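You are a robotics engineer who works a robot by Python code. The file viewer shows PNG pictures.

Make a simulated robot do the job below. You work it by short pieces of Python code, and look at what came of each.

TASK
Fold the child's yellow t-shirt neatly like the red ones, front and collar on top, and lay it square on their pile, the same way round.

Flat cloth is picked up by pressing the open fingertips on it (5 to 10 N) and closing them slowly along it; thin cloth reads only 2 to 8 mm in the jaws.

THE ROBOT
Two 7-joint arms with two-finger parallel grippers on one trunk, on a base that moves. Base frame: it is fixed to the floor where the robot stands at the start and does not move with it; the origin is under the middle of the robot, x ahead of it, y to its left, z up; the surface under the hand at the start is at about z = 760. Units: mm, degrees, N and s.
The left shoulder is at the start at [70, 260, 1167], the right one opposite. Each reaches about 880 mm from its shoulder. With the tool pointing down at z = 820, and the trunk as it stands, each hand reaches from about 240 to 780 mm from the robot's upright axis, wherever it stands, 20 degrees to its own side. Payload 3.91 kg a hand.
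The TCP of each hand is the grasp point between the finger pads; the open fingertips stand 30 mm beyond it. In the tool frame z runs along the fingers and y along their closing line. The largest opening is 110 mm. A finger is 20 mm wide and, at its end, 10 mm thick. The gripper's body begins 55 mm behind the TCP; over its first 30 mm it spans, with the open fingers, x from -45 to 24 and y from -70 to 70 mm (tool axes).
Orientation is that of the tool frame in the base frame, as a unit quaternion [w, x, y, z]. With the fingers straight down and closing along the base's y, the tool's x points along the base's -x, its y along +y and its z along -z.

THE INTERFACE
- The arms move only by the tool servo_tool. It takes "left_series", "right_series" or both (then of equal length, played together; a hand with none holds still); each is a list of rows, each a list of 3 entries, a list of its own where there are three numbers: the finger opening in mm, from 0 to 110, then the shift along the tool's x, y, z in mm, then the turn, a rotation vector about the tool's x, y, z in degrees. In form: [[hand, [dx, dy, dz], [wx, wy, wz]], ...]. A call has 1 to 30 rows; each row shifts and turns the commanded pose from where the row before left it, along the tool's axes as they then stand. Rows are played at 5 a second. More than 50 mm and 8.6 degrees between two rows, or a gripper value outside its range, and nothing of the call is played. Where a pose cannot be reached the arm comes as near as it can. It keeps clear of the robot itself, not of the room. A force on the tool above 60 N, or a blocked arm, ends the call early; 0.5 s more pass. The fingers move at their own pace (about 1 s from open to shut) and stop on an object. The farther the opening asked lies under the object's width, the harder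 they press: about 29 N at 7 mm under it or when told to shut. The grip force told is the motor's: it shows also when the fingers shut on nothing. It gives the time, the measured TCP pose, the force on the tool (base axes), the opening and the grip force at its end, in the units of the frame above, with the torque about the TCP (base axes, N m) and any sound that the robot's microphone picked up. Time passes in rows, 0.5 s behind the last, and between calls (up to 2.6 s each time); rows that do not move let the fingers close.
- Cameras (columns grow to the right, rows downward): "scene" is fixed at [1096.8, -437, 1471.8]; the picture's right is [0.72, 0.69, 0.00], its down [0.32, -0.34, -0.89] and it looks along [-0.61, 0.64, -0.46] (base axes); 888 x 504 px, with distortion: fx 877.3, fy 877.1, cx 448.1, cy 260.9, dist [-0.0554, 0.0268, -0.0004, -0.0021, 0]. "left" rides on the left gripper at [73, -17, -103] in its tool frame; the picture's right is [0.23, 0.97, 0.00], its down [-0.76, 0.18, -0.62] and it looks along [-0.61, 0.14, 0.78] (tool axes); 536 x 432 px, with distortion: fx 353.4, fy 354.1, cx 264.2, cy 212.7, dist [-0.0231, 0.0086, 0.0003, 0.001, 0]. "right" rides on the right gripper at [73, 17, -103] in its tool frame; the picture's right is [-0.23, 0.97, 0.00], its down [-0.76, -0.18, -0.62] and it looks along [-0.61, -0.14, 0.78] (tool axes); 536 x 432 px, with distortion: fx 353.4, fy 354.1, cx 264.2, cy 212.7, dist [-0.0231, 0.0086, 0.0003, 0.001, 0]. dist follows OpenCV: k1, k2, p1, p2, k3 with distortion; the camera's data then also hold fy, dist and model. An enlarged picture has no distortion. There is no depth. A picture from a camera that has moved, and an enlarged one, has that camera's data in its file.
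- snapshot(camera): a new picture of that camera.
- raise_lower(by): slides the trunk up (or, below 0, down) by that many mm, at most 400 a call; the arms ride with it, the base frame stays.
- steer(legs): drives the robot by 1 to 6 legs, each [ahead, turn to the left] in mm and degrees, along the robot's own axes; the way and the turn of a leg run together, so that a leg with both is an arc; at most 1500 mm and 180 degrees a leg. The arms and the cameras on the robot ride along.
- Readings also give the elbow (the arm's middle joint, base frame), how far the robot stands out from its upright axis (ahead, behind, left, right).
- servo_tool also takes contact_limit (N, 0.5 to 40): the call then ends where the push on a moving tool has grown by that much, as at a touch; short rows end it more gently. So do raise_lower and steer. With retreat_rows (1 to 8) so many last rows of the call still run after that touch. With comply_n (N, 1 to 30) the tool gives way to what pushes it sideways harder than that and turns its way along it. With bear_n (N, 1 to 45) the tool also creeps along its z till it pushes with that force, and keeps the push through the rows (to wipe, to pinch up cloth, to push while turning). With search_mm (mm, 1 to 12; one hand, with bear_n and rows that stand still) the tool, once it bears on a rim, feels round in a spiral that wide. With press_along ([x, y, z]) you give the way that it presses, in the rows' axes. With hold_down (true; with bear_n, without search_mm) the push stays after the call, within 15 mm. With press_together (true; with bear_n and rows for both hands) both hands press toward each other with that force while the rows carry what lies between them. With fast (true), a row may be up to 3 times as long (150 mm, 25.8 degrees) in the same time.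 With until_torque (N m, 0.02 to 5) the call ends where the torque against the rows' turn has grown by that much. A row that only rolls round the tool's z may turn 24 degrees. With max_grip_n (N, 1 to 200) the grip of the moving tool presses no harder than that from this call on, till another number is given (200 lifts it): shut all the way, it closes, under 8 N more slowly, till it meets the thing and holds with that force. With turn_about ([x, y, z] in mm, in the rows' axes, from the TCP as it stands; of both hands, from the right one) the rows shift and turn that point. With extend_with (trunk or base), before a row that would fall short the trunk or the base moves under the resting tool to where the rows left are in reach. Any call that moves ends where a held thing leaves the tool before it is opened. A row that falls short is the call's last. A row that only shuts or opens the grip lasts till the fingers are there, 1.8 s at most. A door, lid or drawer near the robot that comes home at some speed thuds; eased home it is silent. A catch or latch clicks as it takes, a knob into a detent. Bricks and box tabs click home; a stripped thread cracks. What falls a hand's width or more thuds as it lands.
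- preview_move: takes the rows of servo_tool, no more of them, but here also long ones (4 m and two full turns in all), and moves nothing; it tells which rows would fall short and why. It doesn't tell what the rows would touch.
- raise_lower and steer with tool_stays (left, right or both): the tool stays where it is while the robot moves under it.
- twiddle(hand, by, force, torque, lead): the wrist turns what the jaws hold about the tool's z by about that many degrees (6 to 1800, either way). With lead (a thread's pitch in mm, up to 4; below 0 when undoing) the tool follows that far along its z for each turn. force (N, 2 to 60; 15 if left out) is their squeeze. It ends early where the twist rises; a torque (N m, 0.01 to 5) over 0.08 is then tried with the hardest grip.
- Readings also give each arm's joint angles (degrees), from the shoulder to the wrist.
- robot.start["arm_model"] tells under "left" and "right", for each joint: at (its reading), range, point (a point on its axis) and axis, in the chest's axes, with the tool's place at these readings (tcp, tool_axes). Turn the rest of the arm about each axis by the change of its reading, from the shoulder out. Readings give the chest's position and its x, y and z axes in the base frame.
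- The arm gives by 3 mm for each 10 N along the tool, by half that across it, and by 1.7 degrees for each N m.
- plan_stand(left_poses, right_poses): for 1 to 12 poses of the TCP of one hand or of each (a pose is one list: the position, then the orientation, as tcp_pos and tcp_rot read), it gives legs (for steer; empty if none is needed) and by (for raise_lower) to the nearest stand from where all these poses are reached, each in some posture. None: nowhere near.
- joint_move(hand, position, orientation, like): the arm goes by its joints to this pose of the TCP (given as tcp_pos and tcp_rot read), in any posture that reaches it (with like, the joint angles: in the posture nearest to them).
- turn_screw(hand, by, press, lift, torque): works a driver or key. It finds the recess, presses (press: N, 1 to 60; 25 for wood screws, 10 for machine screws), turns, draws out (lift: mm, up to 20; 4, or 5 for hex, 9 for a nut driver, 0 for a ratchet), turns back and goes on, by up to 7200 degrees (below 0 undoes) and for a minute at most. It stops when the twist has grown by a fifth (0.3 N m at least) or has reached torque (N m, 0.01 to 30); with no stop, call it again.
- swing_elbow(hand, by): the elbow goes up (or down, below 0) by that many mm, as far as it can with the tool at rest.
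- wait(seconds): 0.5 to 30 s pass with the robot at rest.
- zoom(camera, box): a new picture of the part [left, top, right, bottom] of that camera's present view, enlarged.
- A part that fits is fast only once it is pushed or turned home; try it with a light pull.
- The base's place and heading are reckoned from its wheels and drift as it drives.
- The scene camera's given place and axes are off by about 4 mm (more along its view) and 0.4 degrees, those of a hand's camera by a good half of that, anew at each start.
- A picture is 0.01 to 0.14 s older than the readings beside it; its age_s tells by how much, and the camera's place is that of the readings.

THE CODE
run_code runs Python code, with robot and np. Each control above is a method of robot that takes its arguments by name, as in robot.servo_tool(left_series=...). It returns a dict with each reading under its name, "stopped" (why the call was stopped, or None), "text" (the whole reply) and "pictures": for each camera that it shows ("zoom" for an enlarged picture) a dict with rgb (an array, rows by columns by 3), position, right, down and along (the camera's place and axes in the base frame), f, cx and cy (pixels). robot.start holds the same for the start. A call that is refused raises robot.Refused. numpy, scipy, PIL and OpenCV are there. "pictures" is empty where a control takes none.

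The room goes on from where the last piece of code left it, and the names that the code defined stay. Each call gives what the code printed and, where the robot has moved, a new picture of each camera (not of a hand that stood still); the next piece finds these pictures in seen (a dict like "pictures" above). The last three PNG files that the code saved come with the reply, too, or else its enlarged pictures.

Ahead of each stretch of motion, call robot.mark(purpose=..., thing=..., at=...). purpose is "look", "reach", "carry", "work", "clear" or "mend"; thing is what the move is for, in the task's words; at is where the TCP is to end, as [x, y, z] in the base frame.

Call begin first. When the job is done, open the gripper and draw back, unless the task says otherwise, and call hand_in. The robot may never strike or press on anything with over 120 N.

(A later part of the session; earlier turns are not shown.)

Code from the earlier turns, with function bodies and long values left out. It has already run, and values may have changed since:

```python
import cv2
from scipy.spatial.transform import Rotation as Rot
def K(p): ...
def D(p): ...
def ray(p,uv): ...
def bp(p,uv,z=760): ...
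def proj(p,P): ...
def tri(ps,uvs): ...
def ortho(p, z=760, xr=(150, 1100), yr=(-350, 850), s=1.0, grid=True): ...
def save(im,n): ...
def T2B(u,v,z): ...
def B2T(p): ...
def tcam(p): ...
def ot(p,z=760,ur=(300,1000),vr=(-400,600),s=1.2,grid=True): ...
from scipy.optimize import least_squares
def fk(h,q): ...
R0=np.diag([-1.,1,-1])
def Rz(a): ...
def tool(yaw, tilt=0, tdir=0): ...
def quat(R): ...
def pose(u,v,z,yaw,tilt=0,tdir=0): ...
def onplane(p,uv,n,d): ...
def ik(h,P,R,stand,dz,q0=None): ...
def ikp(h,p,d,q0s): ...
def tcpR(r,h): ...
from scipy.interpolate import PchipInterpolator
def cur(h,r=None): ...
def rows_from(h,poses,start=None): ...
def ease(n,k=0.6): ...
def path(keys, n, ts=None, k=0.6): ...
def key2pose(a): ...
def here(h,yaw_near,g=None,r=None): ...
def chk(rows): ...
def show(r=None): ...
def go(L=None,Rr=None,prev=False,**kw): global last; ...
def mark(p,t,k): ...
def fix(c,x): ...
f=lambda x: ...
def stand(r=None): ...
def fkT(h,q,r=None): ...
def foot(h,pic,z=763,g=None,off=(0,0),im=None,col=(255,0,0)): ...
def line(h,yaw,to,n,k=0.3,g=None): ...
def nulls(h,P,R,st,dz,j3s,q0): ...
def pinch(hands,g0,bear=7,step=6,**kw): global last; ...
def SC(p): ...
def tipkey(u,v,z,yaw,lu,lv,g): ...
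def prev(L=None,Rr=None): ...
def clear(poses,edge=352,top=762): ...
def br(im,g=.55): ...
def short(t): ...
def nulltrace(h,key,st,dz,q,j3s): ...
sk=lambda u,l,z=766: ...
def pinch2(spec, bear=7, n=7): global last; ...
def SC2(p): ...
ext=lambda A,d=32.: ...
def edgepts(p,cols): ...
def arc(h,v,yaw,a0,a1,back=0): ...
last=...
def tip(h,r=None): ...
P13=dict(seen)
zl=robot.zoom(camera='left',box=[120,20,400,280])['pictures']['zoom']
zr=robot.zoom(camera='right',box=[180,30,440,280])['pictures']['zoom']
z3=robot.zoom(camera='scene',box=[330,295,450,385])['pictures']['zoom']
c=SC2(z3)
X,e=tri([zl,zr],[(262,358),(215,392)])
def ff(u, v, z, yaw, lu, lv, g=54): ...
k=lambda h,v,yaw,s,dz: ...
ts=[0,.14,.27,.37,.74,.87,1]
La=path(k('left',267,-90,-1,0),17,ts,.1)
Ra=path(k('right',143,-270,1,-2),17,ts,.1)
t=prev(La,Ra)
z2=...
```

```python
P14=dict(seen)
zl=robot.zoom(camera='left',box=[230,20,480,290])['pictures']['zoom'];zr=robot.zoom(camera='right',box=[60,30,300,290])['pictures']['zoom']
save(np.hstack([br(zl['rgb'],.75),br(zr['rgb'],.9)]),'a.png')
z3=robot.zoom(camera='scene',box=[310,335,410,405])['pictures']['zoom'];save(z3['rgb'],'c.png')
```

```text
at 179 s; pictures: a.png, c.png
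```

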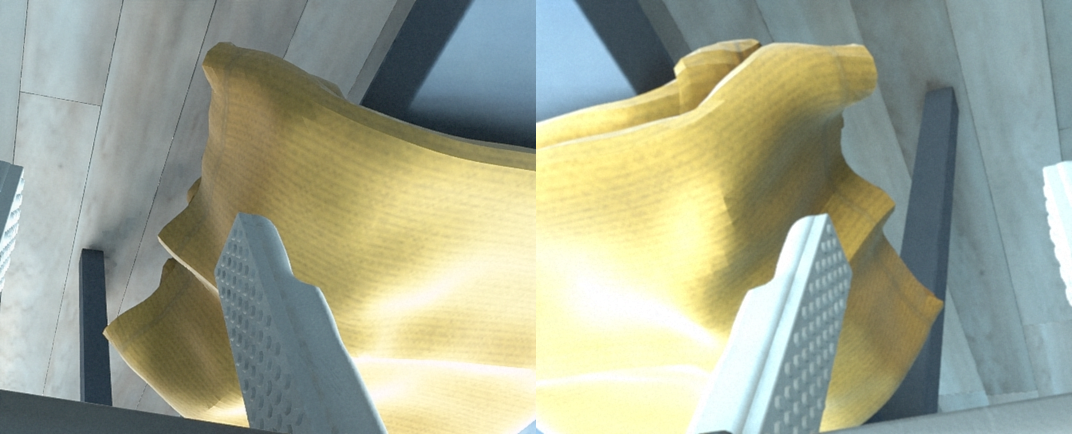

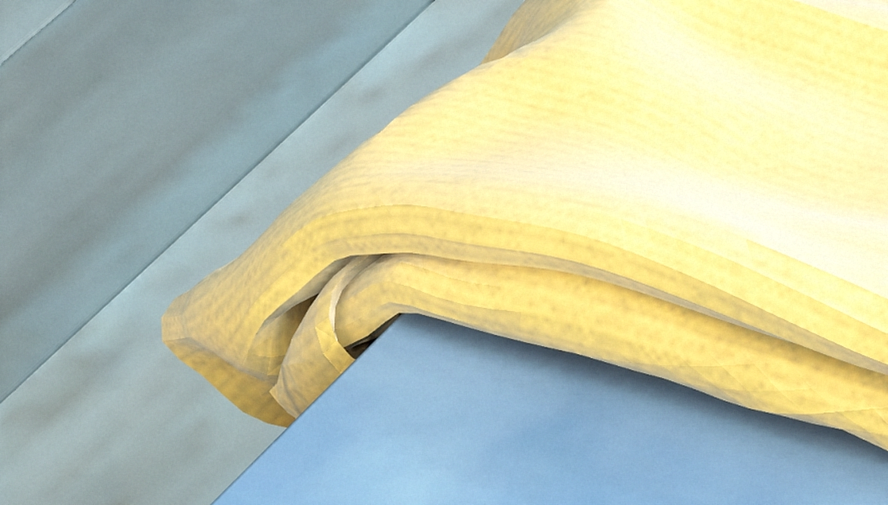

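```python
c=SC2(z3)
for n,ps,uv in(('hem R',[zl,zr],[(104,332),(338,68)]),('hem R sc',[zr,c],[(338,60),(163,318)]),('hem L',[zl,zr],[(206,64),(407,302)]),('hem mid',[zl,zr],[(159,238),(358,208)]),('shoulder R',[zr,c],[(222,43),(272,392)]),('shoulder R2',[zr,c],[(140,70),(316,325)])):
    X,e=tri(ps,uv);print(n,B2T(X).round(1),e)
print('fold',B2T(bp(SC2(z2),[(512,441),(535,400),(716,192)],770)).round(0).tolist())
print('table edge',B2T(bp(zl,[(418,0),(360,105)],737)).round(0).tolist(),B2T(bp(zl,[(473,0),(408,112)],760)).round(0).tolist(),B2T(bp(zr,[(38,0),(108,90)],760)).round(0).tolist())
save(ot(SC2(z2),780,(260,560),(40,340),2.6),'a.png')
```

```text
hem R [291.1 135.5 730.2] [0.1, 0.1]
hem R sc [288.7 130.7 726.5] [3.9, 3.9]
hem L [301.2 275.8 710.3] [0.9, 0.9]
hem mid [303.7 199.3 724.7] [0.2, 0.2]
shoulder R [324.9 115.4 730.2] [4.0, 4.0]
shoulder R2 [341.1 108.5 756.9] [4.5, 4.5]
fold [[493.0, 103.0, 770.0], [489.0, 130.0, 770.0], [492.0, 296.0, 770.0]]
table edge [[355.0, 320.0, 737.0], [355.0, 283.0, 737.0]] [[356.0, 328.0, 760.0], [358.0, 293.0, 760.0]] [[360.0, 87.0, 760.0], [356.0, 115.0, 760.0]]
at 179 s; pictures: a.png
```

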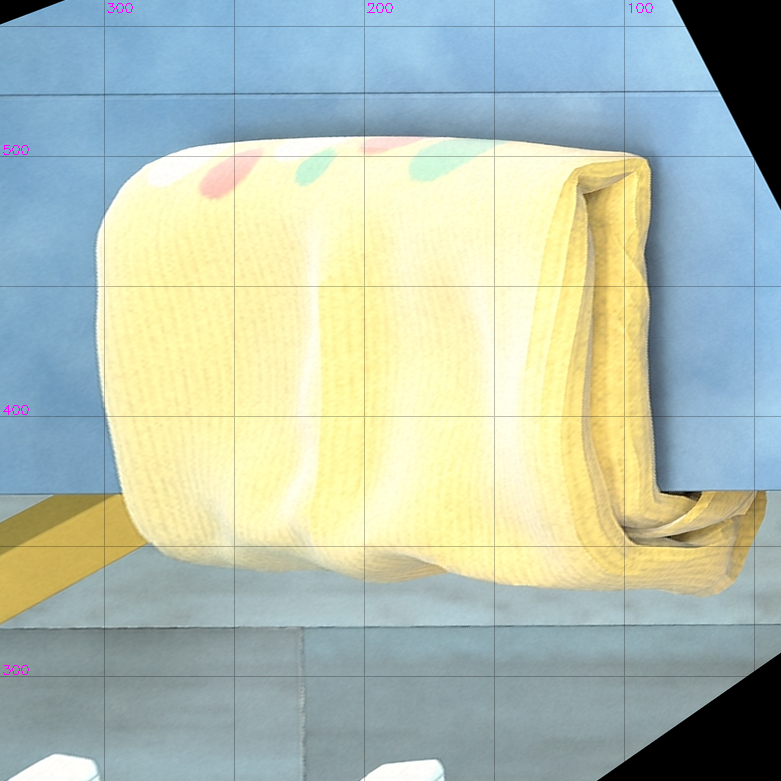

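```python
mark("mend","yellow t-shirt",tipkey(470,255,783,-90,0,-7,30))
k=lambda h,v,yaw,s:[here(h,yaw),tipkey(345,v,828,yaw,2,s*7,40),tipkey(415,v,812,yaw,0,s*7,30),tipkey(428,v,787,yaw,0,s*7,30),tipkey(438,v,782,yaw,0,s*7,30),tipkey(470,v,782,yaw,0,s*7,30)]
ts=[0,.2,.42,.58,.7,1]
La=path(k('left',262,-90,-1),15,ts,.2);Ra=path(k('right',138,-270,1),15,ts,.2)
t=prev(La,Ra);print(t,chk(rows_from('left',La)))
if 'short' not in t:
    go(La,Ra)
    z2=robot.zoom(camera='scene',box=[300,280,540,420])['pictures']['zoom']
```

```text
left hand would fall short: row 15 (row 15: joint 3 at its end (1 is at the shoulder); short by 7.0 mm and 0.0 degrees; another posture of the arm reaches the last pose; with extend_with the robot looks for a place from which the rows are in reach)
right hand would fall short: row 15 (row 15: joint 3 at its end (1 is at the shoulder); short by 9.0 mm and 0.0 degrees; another posture of the arm reaches the last pose; with extend_with the robot looks for a place from which the rows are in reach) (15, np.float64(27.1), np.float64(1.0))
at 179 s; pictures: scene
```

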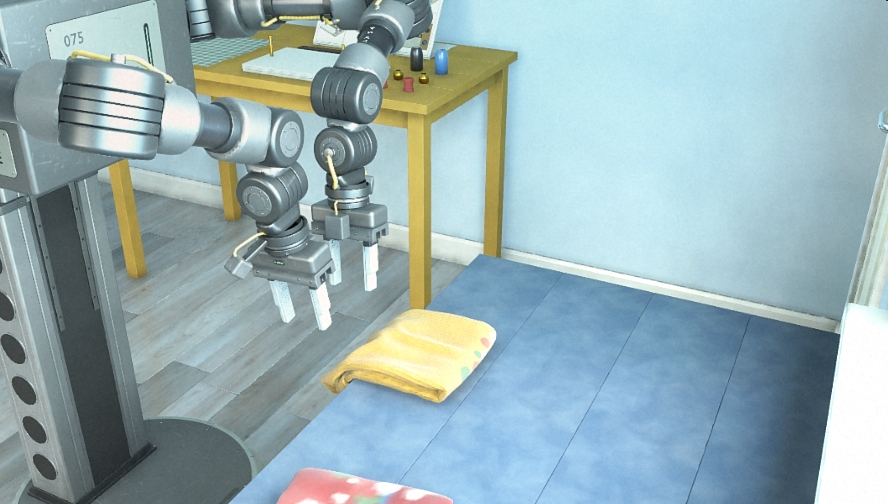

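```python
k=lambda h,v,yaw,s:[here(h,yaw),tipkey(345,v,828,yaw,9,s*7,30),tipkey(420,v,814,yaw,14,s*7,14),tipkey(435,v,790,yaw,15,s*7,14),tipkey(445,v,785,yaw,15,s*7,14),tipkey(480,v,785,yaw,15,s*7,14)]
La=path(k('left',262,-90,-1),15,ts,.2);Ra=path(k('right',138,-270,1),15,ts,.2)
t=prev(La,Ra);print(t,chk(rows_from('left',La)))
if 'short' not in t:
    go(La,Ra)
    z2=robot.zoom(camera='scene',box=[300,280,540,420])['pictures']['zoom']
```

```text
every row is in reach (15, np.float64(27.3), np.float64(1.9))
[(15, np.float64(27.3), np.float64(1.9)), (15, np.float64(27.3), np.float64(1.9))]
t 182.5 stopped None chest z 1165.8
left [472.1, 266.4, 812.9, -90.0, 14.7, -6.9, 14.2] F [-0.8, -0.3, 0.1] grip 0.0 q [90.2, -0.4, -122.9, 49.9, -49.4, 12.3, 58.6]
right [472.1, 134.5, 813.5, -269.8, 14.8, 6.7, 13.5] F [0.6, 0.2, -0.1] grip 0.1 q [89.7, -2.6, -122.0, 48.1, -50.9, 11.4, 59.7]
["left joints allow a turn about the tool's z of: [250.0, -290.0]", "right joints allow a turn about the tool's z of: [280.0, -250.0]"]
at 183 s; pictures: scene, right, left, 280_zoom.png
```

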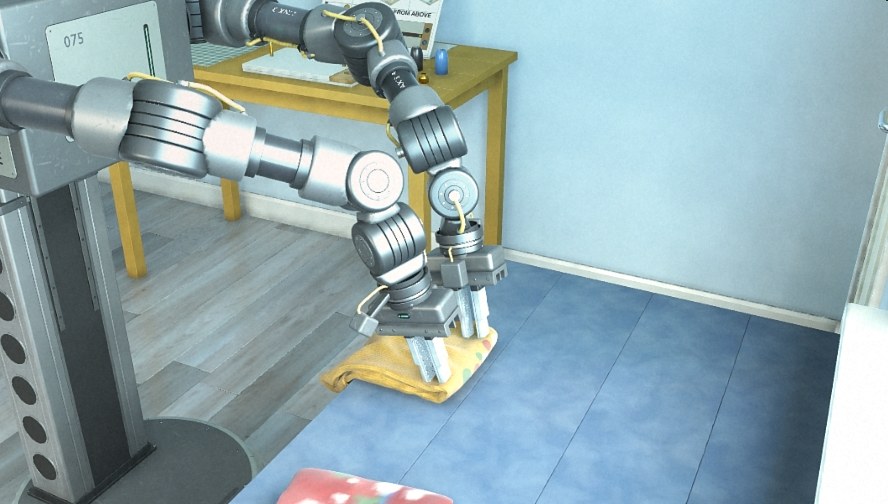

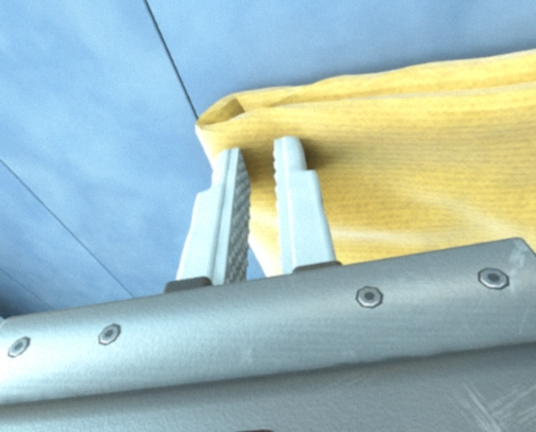

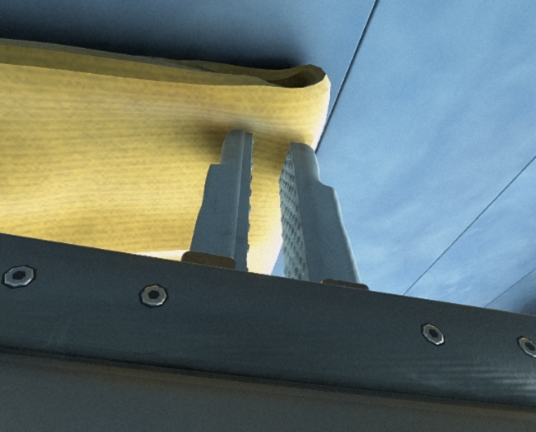

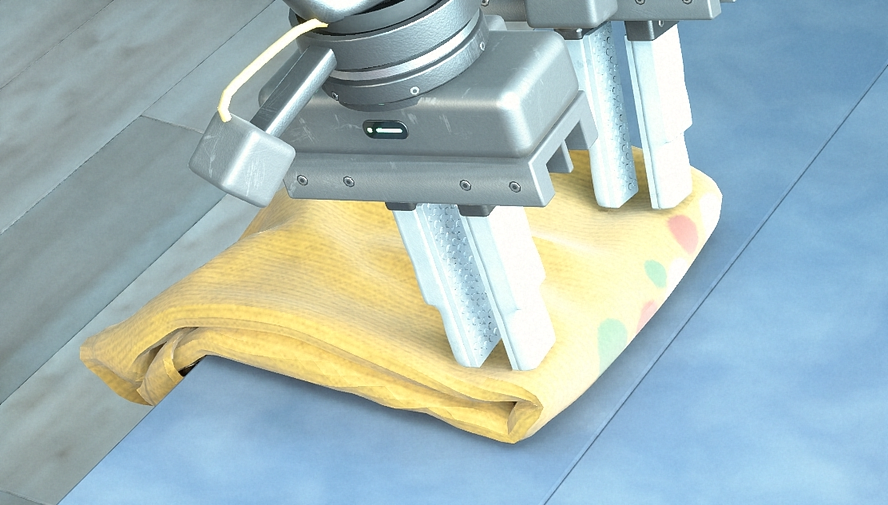

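```python
k=lambda h,v,yaw,s:[here(h,yaw),tipkey(470,v,779,yaw,18,s*7,14),tipkey(466,v,771,yaw,20,s*7,14)]
La=path(k('left',262,-90,-1),4,k=.2);Ra=path(k('right',138,-270,1),4,k=.2)
go(La,Ra,contact_limit=3.5);print(tip('left'),tip('right'))
```

```text
[(4, np.float64(5.9), np.float64(1.5)), (4, np.float64(6.0), np.float64(1.5))]
t 184.4 stopped stopped in row 4 (right hand): the force on the tool changed by as much as was asked; the commanded pose now lies on the row's line, as far along as the tool got chest z 1166.2
left [457.7, 265.4, 803.7, -89.9, 19.6, -6.8, 14.0] F [-0.4, -0.3, 2.0] grip 0.0 q [90.7, 3.2, -122.7, 61.6, -45.8, 1.2, 64.0]
right [457.9, 134.1, 804.1, -270.1, 19.7, 6.9, 13.3] F [1.4, 0.2, 2.4] grip 0.0 q [90.3, 1.3, -122.2, 60.3, -46.8, 0.7, 65.8]
["left joints allow a turn about the tool's z of: [250.0, -280.0]", "right joints allow a turn about the tool's z of: [270.0, -250.0]", "stopped in row 4 (right hand): the force on the tool changed by as much as was asked; the commanded pose now lies on the row's line, as far along as the tool got"]
[467.69886528 261.88098058 775.63788894] [468.00298437 137.61670543 776.0636693 ]
at 185 s; pictures: scene, right, left
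```

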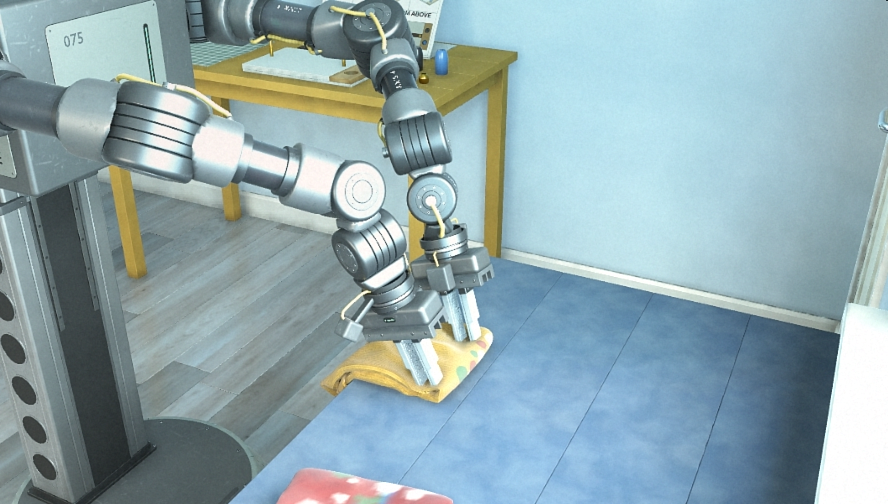

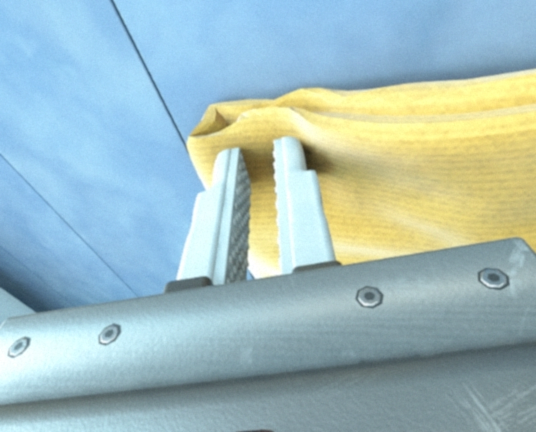

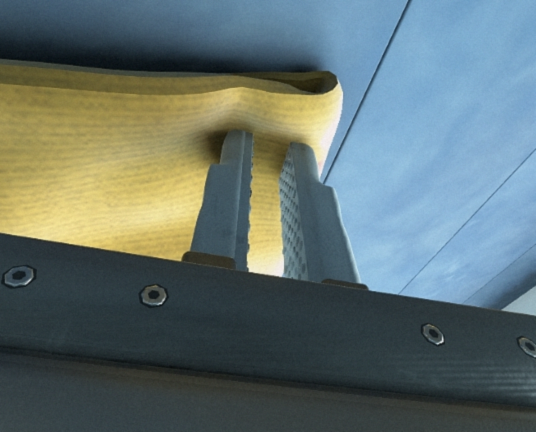

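```python
mark("mend","yellow t-shirt",tipkey(502,262,775,-90,20,-7,14))
La=line('left',-90,tipkey(502,262,774.5,-90,20,-7,14),7,g=14);Ra=line('right',-270,tipkey(502,138,775,-270,20,7,14),7,g=14)
t=prev(La,Ra);print(t)
if 'short' not in t:
    go(La,Ra);print(tip('left'),tip('right'))
    z2=robot.zoom(camera='scene',box=[300,280,540,420])['pictures']['zoom']
```

```text
every row is in reach
[(7, np.float64(5.6), np.float64(0.1)), (7, np.float64(5.5), np.float64(0.1))]
t 186.7 stopped None chest z 1166.3
left [490.9, 265.5, 803.0, -89.9, 19.4, -6.8, 14.2] F [-1.9, -0.1, 3.1] grip 0.2 q [88.4, -1.6, -124.6, 46.7, -45.3, 9.3, 58.4]
right [491.7, 134.1, 803.5, -270.2, 19.6, 6.8, 13.5] F [0.0, 0.0, 2.6] grip 0.0 q [88.0, -3.5, -124.3, 45.0, -46.1, 9.0, 59.8]
["left joints allow a turn about the tool's z of: [250.0, -280.0]", "right joints allow a turn about the tool's z of: [270.0, -250.0]"]
[500.89127265 261.99203948 774.90896843] [501.71263335 137.5192836  775.44446279]
at 187 s; pictures: scene, right, left, 286_zoom.png
```

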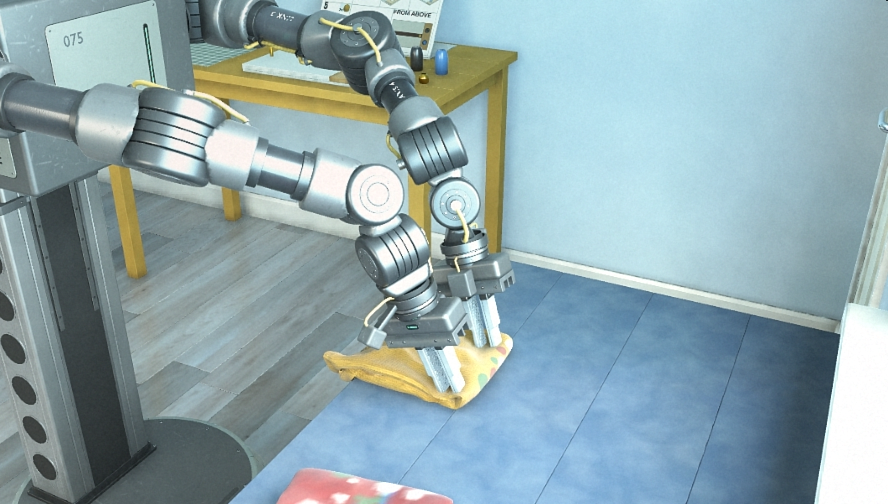

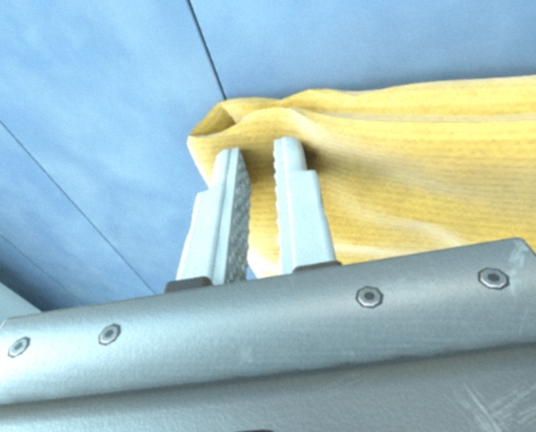

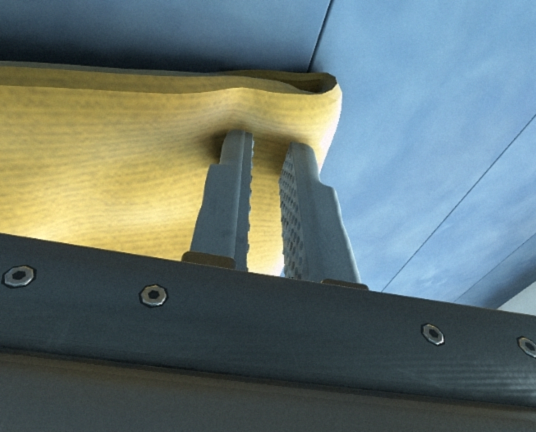

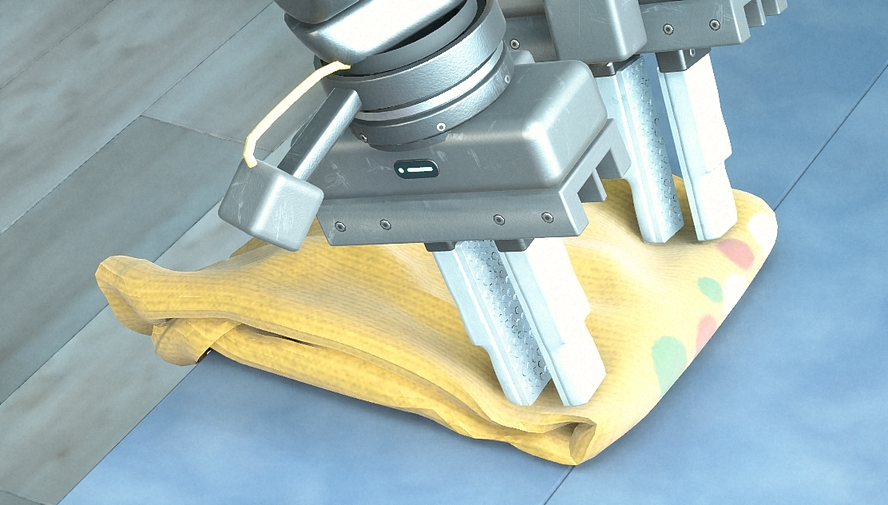

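```python
for back in(70,110,150):
  for tl in(70,82):
    def k(h,v,yaw,s):
        return [here(h,yaw),tipkey(495,v,830,yaw,24,s*7,30),tipkey(330+back,v,830,yaw,50,s*7,50),tipkey(262+back,v,785,yaw,tl,s*6,60),tipkey(352+back,v,768,yaw,tl,s*6,60)]
    ts=[0,.15,.45,.8,1]
    print(back,tl,prev(path(k('left',263,-90,-1),28,ts,0),path(k('right',135,-270,1),28,ts,0))[:330])
```

```text
70 70 every row is in reach
70 82 left hand would fall short: row 28 (row 28: joint 3 at its end (1 is at the shoulder); short by 19.0 mm and 0.0 degrees; another posture of the arm reaches the last pose; with extend_with the robot looks for a place from which the rows are in reach)
110 70 every row is in reach
110 82 left hand would fall short: row 26, 27, 28 (row 26: joint 3 at its end (1 is at the shoulder); short by 9.0 mm and 0.0 degrees; another posture of the arm reaches the last pose; with extend_with the robot looks for a place from which the rows are in reach)
right hand would fall short: row 27, 28 (row 27: joint 3 at its end (1 is
150 70 every row is in reach
150 82 right hand would fall short: row 25, 26, 27, 28 (row 25: joint 3 at its end (1 is at the shoulder); short by 9.0 mm and 0.0 degrees; another posture of the arm reaches the last pose; with extend_with the robot looks for a place from which the rows are in reach)
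at 187 s; pictures: scene
```

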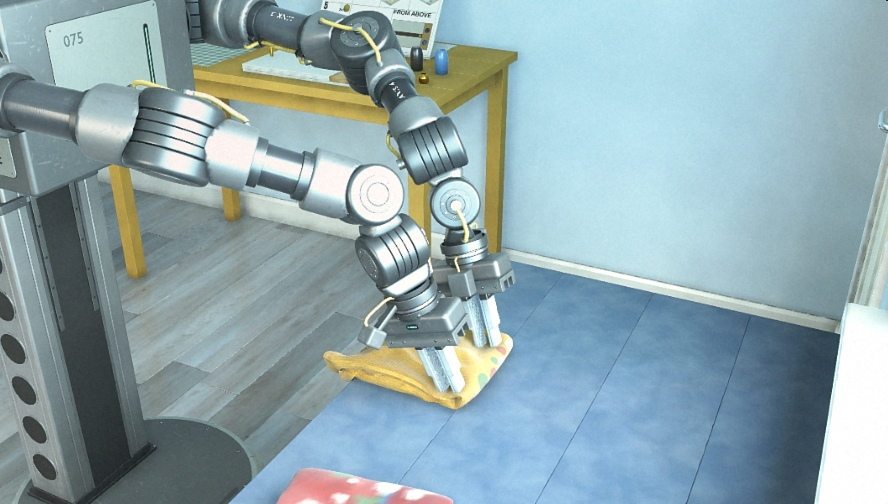

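```python
def R2(h,psi,th,be):
    s=-1 if h=='left' else 1
    Rt=Rz(psi)@Rot.from_euler('y',-th,degrees=True).as_matrix()@Rot.from_euler('x',s*be,degrees=True).as_matrix()@Rz(-90 if h=='left' else -270)@R0
    return Rz(17.5)@Rt
def pose2(h,a):
    R=R2(h,a[3],a[4],a[5]);return (T2B(*a[:3])-R[:,2]*30,R,float(np.clip(a[6],0,110)))
def here2(h,g=None,r=None,x0=(0,20,7)):
    r=r or last;p,R=cur(h,r)
    s=least_squares(lambda x:Rot.from_matrix(R2(h,*x)@R.T).as_rotvec()*57.3,x0)
    return [*B2T(p+R[:,2]*30),*s.x,r[h+'_grip_width'] if g is None else g]
def path2(h,keys,n,ts=None,k=.5):
    keys=np.array(keys,float)
    if ts is None:
        d=np.linalg.norm(np.diff(keys[:,:3],axis=0),axis=1)+1e-3;ts=np.r_[0,np.cumsum(d)]/d.sum()
    return [pose2(h,a) for a in PchipInterpolator(ts,keys,axis=0)(ease(n,k))]
print(np.round(here2('left'),1),np.round(here2('right'),1))
for back in(60,110):
  for tl,be in((72,15),(82,15),(82,22)):
    def k(h,v):
        return [here2(h),[495,v,830,0,24,9,30],[330+back,v,830,0,50,be,50],[262+back,v,785,0,tl,be,60],[352+back,v,768,0,tl,be,60]]
    ts=[0,.15,.45,.8,1]
    P,R,_=pose2('right',[262,135,785,0,tl,be,0]);q=ik('right',P,R,(-228-back,185,0.6),0,[85,10,-125,100,-30,-70,60])
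    print(back,tl,be,q,prev(path2('left',k('left',263),28,ts,0),path2('right',k('right',135),28,ts,0))[:230])
im=seen['scene']['rgb'].copy();c=SC2(seen['scene'])
for z,col in((0,(255,0,0)),(280,(0,255,0))):
    a=np.radians(np.arange(0,361,10));pts=[T2B(-338+280*np.cos(t),185+280*np.sin(t),z) for t in a]
    cv2.polylines(im,[proj(c,pts).round().astype(np.int32)],False,col,1)
save(im,'a.png')
```

```text
[500.9 262.  774.9   1.3  19.3   7.1  14.2] [501.7 137.5 775.4  -1.4  19.5   7.1  13.5]
60 72 15 (np.float64(0.0), array([  84.,   -3., -145.,  109.,  -46.,  -94.,  102.])) every row is in reach
60 82 15 (np.float64(0.0), array([ 12.,  16., -63., 104.,  47., -24., -79.])) every row is in reach
60 82 22 (np.float64(0.0), array([ -10.,  -16.,   -2.,  106.,  -21.,  -19., -100.])) every row is in reach
110 72 15 (np.float64(14.0), array([ 36.,  24., -84., 101.,  43., -45., -50.])) every row is in reach
110 82 15 (np.float64(0.0), array([ 18.,  16., -62.,  97.,  42., -25., -72.])) every row is in reach
110 82 22 (np.float64(0.0), array([  64.,   14., -144.,   91.,   81.,  -51.,  -29.])) every row is in reach
at 187 s; pictures: scene, a.png
```

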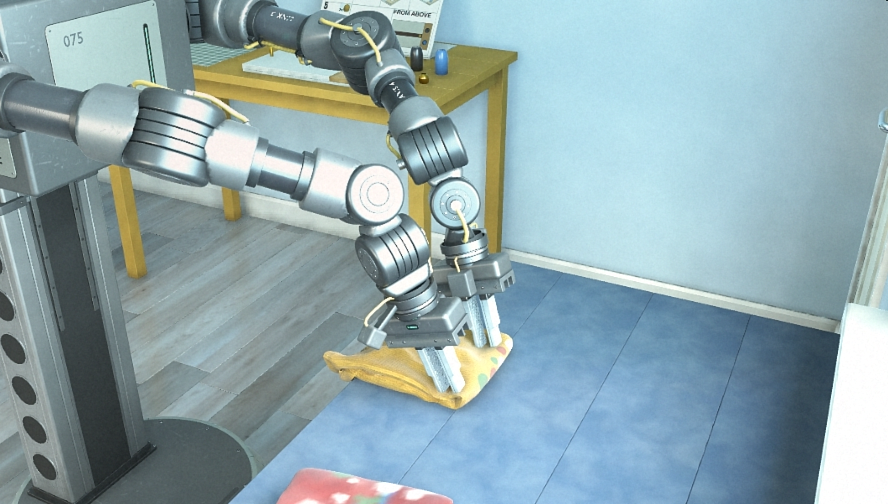

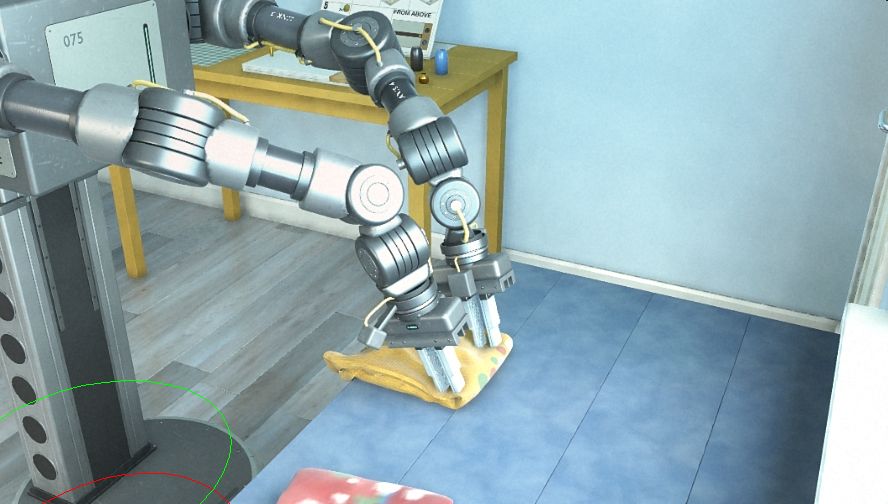

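```python
back=110
def k(h,v):
    return [here2(h),[495,v,830,0,24,9,30],[330+back,v,830,0,50,15,50],[262+back,v,785,0,72,15,60],[352+back,v,768,0,72,15,60],[360+back,v,900,0,40,15,0],[330+back,v,1040,0,5,15,0],[250+back,v,900,0,-30,15,0]]
ts=[0,.07,.2,.37,.47,.65,.85,1]
print(prev(path2('left',k('left',263),30,ts,0),path2('right',k('right',135),30,ts,0))[:400])
mark("reach","hem of the yellow t-shirt",[225,268,800])
k=lambda h,v:[here2(h),[497,v,800,0,21,8,20],[470,v,835,0,30,11,34]]
La=path2('left',k('left',263),4,k=.3);Ra=path2('right',k('right',136),4,k=.3)
t=prev(La,Ra);print(t)
if 'short' not in t:
    go(La,Ra)
    last=robot.steer(legs=[[-112,0]]);print(stand(),last['stopped'],np.round(here2('left'),1),np.round(here2('right'),1))
```

```text
left hand would fall short: row 30 (row 30: joint 3 at its end (1 is at the shoulder); short by 10.0 mm and 1.0 degrees; the last pose is in reach with the trunk moved by 100.0 mm; with extend_with the robot looks for a place from which the rows are in reach)
every row is in reach
[(4, np.float64(19.7), np.float64(4.3)), (4, np.float64(19.6), np.float64(4.3))]
t 188.3 stopped None chest z 1166.8
left [456.1, 269.4, 859.1, -93.0, 29.8, -11.8, 34.4] F [-0.2, -0.5, -0.5] grip 0.0 q [96.3, 11.4, -120.9, 79.1, -40.0, -12.3, 65.2]
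right [455.9, 129.7, 858.9, -267.0, 29.6, 11.8, 33.5] F [1.1, 0.1, 0.6] grip 0.0 q [96.0, 9.4, -120.3, 78.1, -41.5, -12.7, 67.4]
["left joints allow a turn about the tool's z of: [250.0, -280.0]", "right joints allow a turn about the tool's z of: [280.0, -250.0]"]
((np.float64(-341.6603594660895), np.float64(183.74345912032496), np.float64(0.5653271394069073)), np.float64(-0.2999999999999545)) None [357.3 261.2 833.1   0.   30.2  11.3  34.4] [357.  133.6 833.3  -0.   30.   11.3  33.5]
at 190 s; pictures: scene, right, left
```

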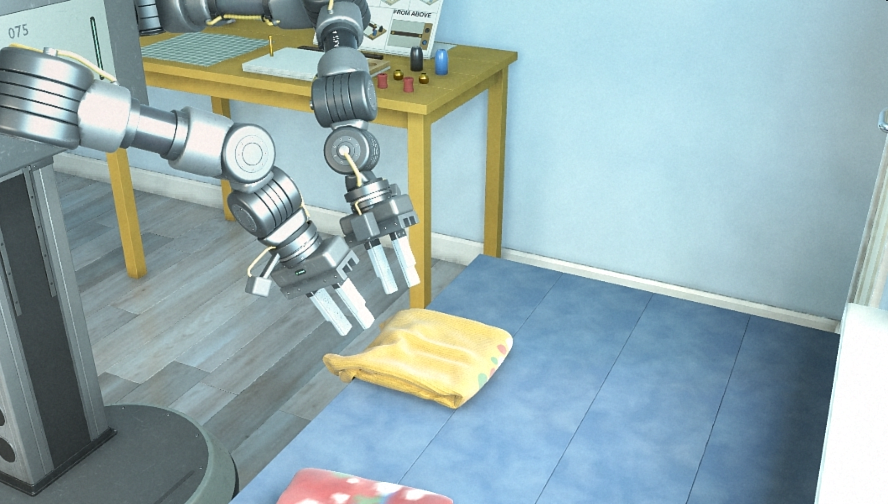

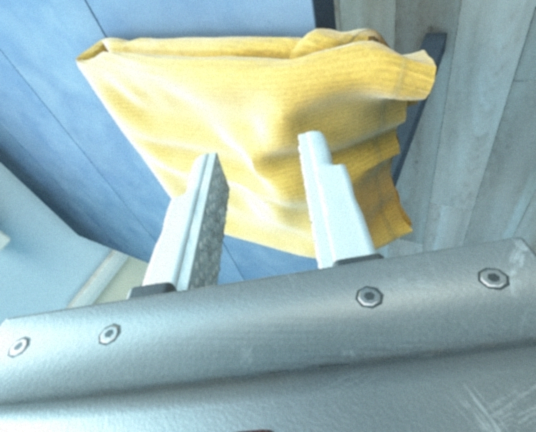

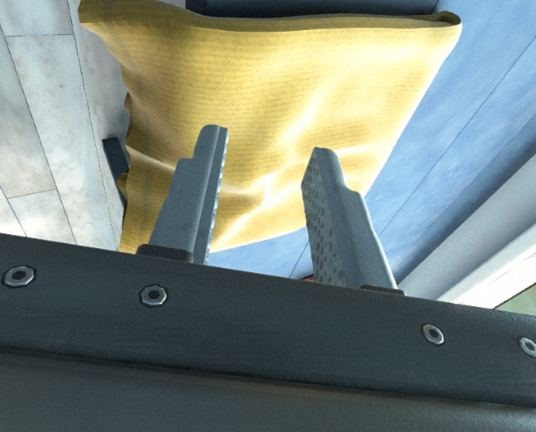

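```python
s=robot.snapshot(camera="scene"); l=robot.snapshot(camera="left"); r=robot.snapshot(camera="right")
print(s.keys())
print(stand(), tip('left') if True else None)
```

```text
dict_keys(['stopped', 'text', 'taken', 'pictures'])
((np.float64(-341.6603594660895), np.float64(183.74345912032496), np.float64(0.5653271394069073)), np.float64(-0.2999999999999545)) [357.26378211 261.20775503 833.07474296]
at 190 s; pictures: none, as the robot has not moved
```

```python
S=s['pictures']['scene']; Lp=l['pictures']['left']; Rp=r['pictures']['right']
save(S['rgb'],'s.png'); save(Lp['rgb'],'l.png'); save(Rp['rgb'],'r.png')
```

```text
at 190 s; pictures: s.png, l.png, r.png
```

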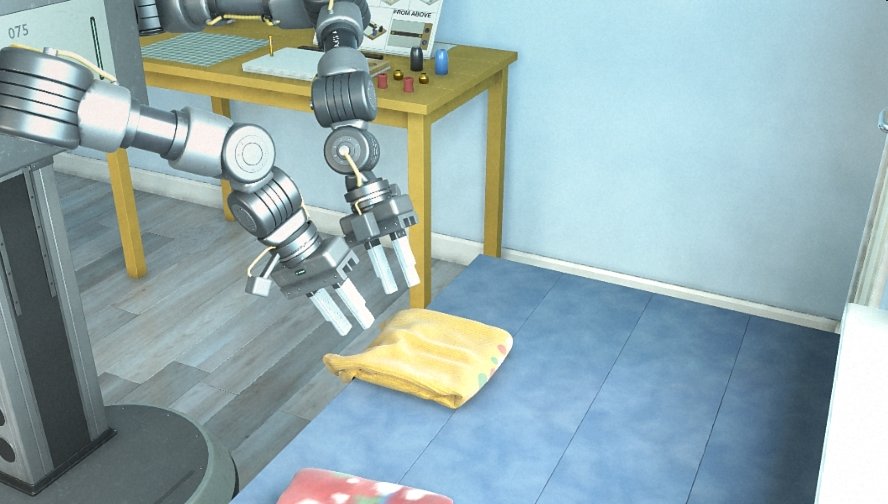

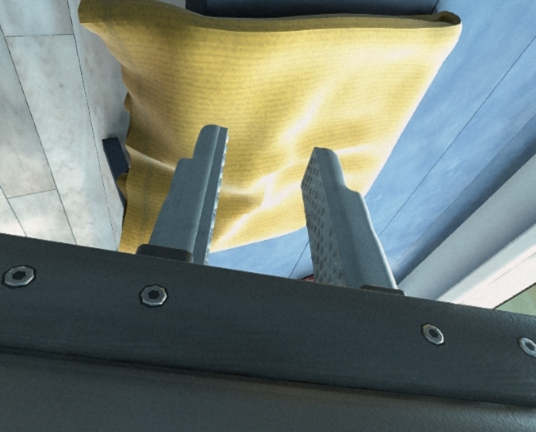

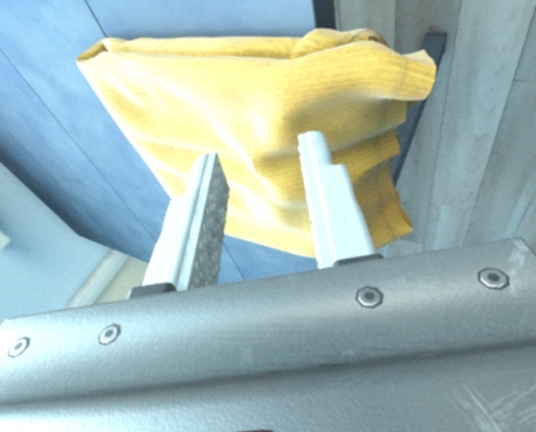

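```python
z=robot.zoom(camera="scene",box=[310,290,530,420]); Z=z['pictures']['zoom']; save(Z['rgb'],'z.png')
z2=robot.zoom(camera="scene",box=[315,330,405,400]); Z2=z2['pictures']['zoom']; save(Z2['rgb'],'z2.png')
show()
```

```text
t 190.2 stopped None chest z 1166.7
left [342.5, 267.1, 858.5, -93.1, 29.8, -11.8, 34.4] F [-1.1, 0.6, 0.0] grip 0.1 q [96.2, 11.3, -120.9, 79.1, -40.0, -12.3, 65.2]
right [342.2, 127.7, 858.8, -267.0, 29.6, 11.8, 33.5] F [1.3, 0.4, 0.1] grip 0.0 q [96.0, 9.3, -120.2, 78.0, -41.5, -12.6, 67.3]
[]
at 190 s; pictures: z.png, z2.png
```

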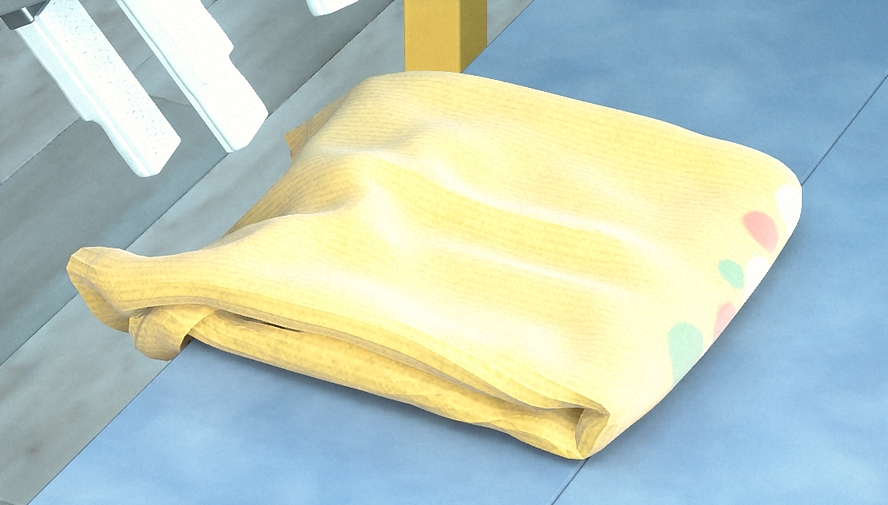

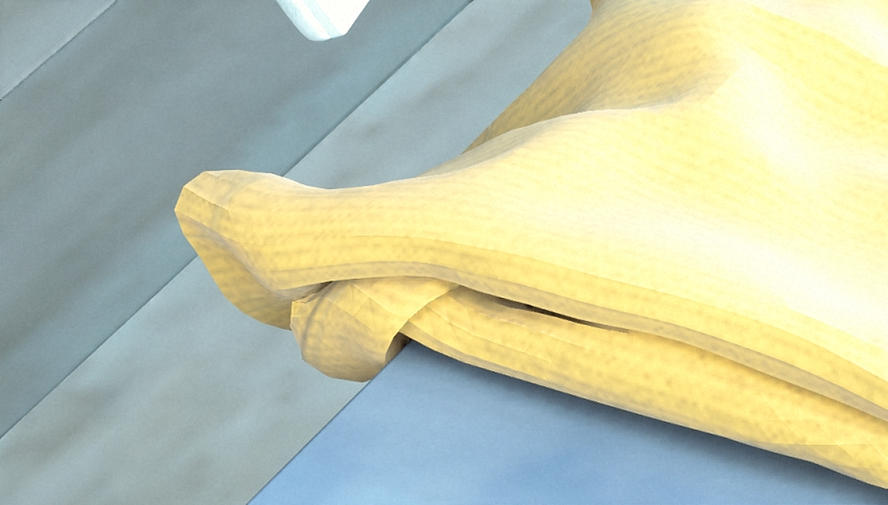

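```python
kL=[here2('left'),[300,262,828,0,48,13,50],[256,263,780,0,72,15,66]]
kR=[here2('right'),[300,134,828,0,48,13,50],[256,135,780,0,72,15,66]]
print(np.round(kL[0],1),np.round(kR[0],1))
PL=path2('left',kL,10);PR=path2('right',kR,10)
print(short(prev(PL,PR)),chk(rows_from('left',PL)),clear(PL))
for P,R,g in PL:
    t=P+R[:,2]*30
    a=B2T(t+R[:,1]*(g/2+10));b=B2T(t-R[:,1]*(g/2+10))
    print(a.round(0),b.round(0))
```

```text
[357.3 261.2 833.1   0.   30.2  11.3  34.4] [357.  133.6 833.3  -0.   30.   11.3  33.5]
OK (10, np.float64(17.0), np.float64(5.3)) 144.6
[372. 261. 848.] [325. 261. 818.]
[361. 261. 850.] [312. 261. 815.]
[348. 262. 852.] [299. 262. 811.]
[334. 262. 853.] [286. 262. 806.]
[320. 262. 854.] [274. 262. 800.]
[307. 262. 851.] [264. 262. 790.]
[295. 263. 845.] [255. 263. 777.]
[284. 263. 836.] [249. 263. 762.]
[275. 263. 828.] [245. 263. 749.]
[269. 263. 821.] [243. 263. 739.]
at 190 s; pictures: scene
```

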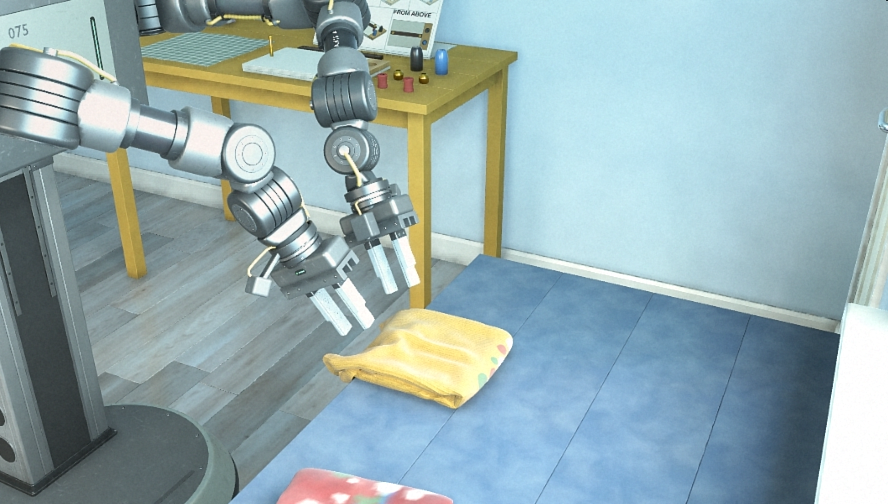

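```python
X,e=tri([SC2(Z),Rp],[[(68,268)],[(436,70)]]);print(B2T(X).round(0),e)
X,e=tri([SC2(Z),Rp],[[(80,248)],[(432,92)]]);print(B2T(X).round(0),e)
X,e=tri([SC2(Z),Lp],[[(287,135)],[(80,20)]]);print(B2T(X).round(0),e)
kL=[here2('left'),[292,262,836,0,48,13,50],[254,263,782,0,72,15,66]]
kR=[here2('right'),[292,134,836,0,48,13,50],[254,135,782,0,72,15,66]]
PL=path2('left',kL,10);PR=path2('right',kR,10)
print(short(prev(PL,PR)),chk(rows_from('left',PL)),clear(PL))
for P,R,g in PL:
    t=P+R[:,2]*30
    a=B2T(t+R[:,1]*(g/2+10));b=B2T(t-R[:,1]*(g/2+10))
    print(a.round(0),b.round(0))
```

```text
[299. 125. 769.] [4.3, 4.3]
[299. 133. 773.] [4.2, 4.2]
[302. 275. 742.] [1.3, 1.3]
OK (10, np.float64(18.7), np.float64(5.5)) 146.4
[371. 261. 849.] [323. 261. 819.]
[358. 261. 852.] [310. 261. 818.]
[344. 262. 855.] [295. 262. 816.]
[329. 262. 859.] [281. 262. 813.]
[315. 262. 862.] [268. 262. 810.]
[302. 262. 861.] [258. 262. 802.]
[291. 262. 853.] [250. 262. 787.]
[281. 263. 842.] [245. 263. 769.]
[273. 263. 831.] [242. 263. 753.]
[267. 263. 823.] [241. 263. 741.]
at 190 s; pictures: scene
```

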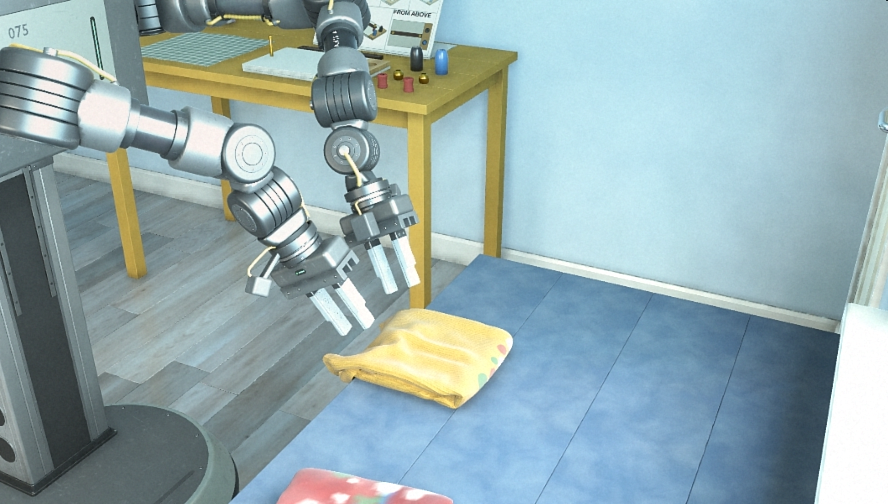

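```python
kL=[here2('left'),[296,262,830,0,48,13,50],[256,263,768,0,72,15,70]]
kR=[here2('right'),[296,134,830,0,48,13,50],[256,135,768,0,72,15,70]]
PL=path2('left',kL,10);PR=path2('right',kR,10)
t=prev(PL,PR);print(short(t))
if 'short' not in t:
    mark('reach','yellow t-shirt (open end)',[228,255,778])
    go(PL,PR)
    z=robot.zoom(camera="scene",box=[270,290,490,420]); Z=z['pictures']['zoom']; save(Z['rgb'],'z.png')
```

```text
OK
[(10, np.float64(19.1), np.float64(5.3)), (10, np.float64(19.0), np.float64(5.3))]
t 193.0 stopped None chest z 1165.8
left [228.1, 270.7, 776.7, -100.9, 69.8, -19.6, 70.4] F [-1.9, -0.6, -0.5] grip 0.1 q [70.1, 13.2, -146.6, 96.6, 71.8, -64.0, -16.9]
right [227.9, 127.3, 777.0, -258.8, 69.6, 19.9, 70.6] F [1.6, 0.5, 1.2] grip 0.0 q [70.0, 10.1, -146.5, 95.3, 71.7, -67.4, -16.3]
["left joints allow a turn about the tool's z of: [150.0, -260.0]", "right joints allow a turn about the tool's z of: [260.0, -150.0]"]
at 193 s; pictures: scene, right, left, z.png
```

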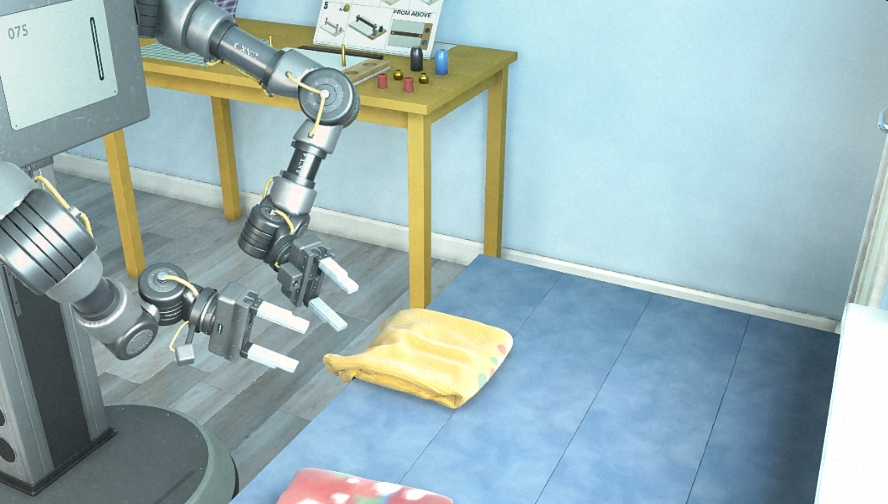

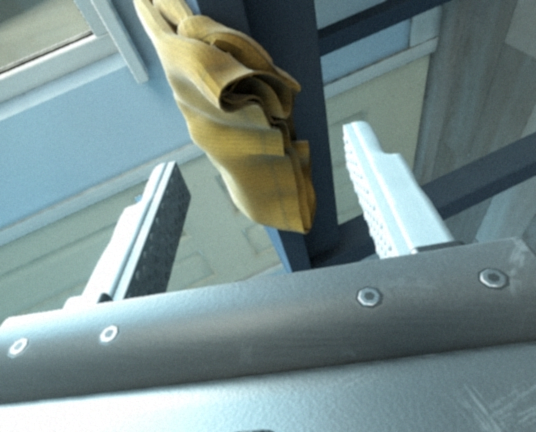

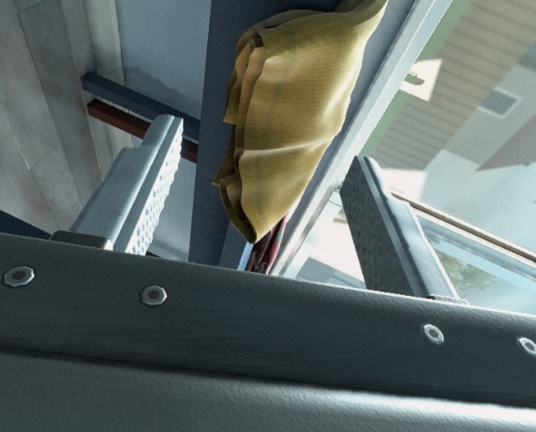

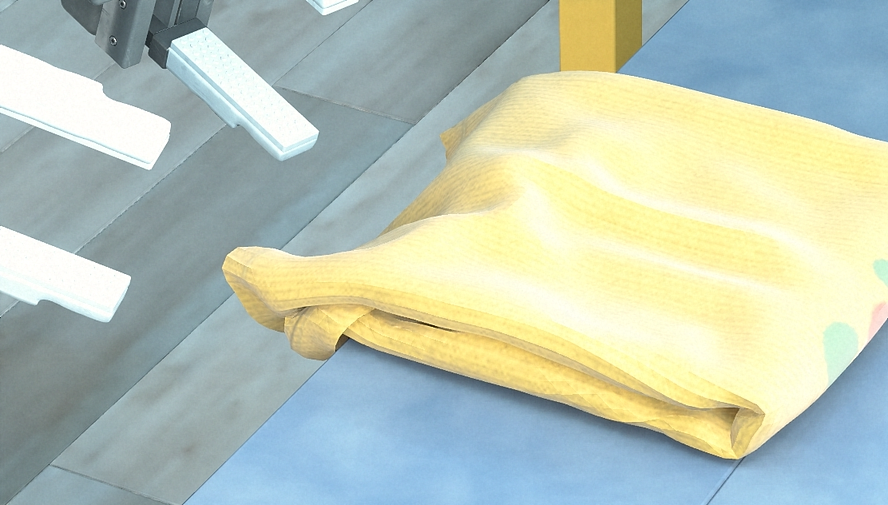

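```python
Lp=seen['left'];Rp=seen['right']
zl=robot.zoom(camera="left",box=[130,0,440,250])['pictures']['zoom']
zr=robot.zoom(camera="right",box=[90,0,400,250])['pictures']['zoom']
def up(p,rot):
    return np.ascontiguousarray(np.rot90(br(p['rgb']),rot))
print(zl['rgb'].shape)
save(cv2.resize(up(zl,1),None,fx=1.6,fy=1.6,interpolation=cv2.INTER_CUBIC),'zl.png');save(cv2.resize(up(zr,-1),None,fx=1.6,fy=1.6,interpolation=cv2.INTER_CUBIC),'zr.png')
```

```text
(434, 536, 3)
at 193 s; pictures: zl.png, zr.png
```

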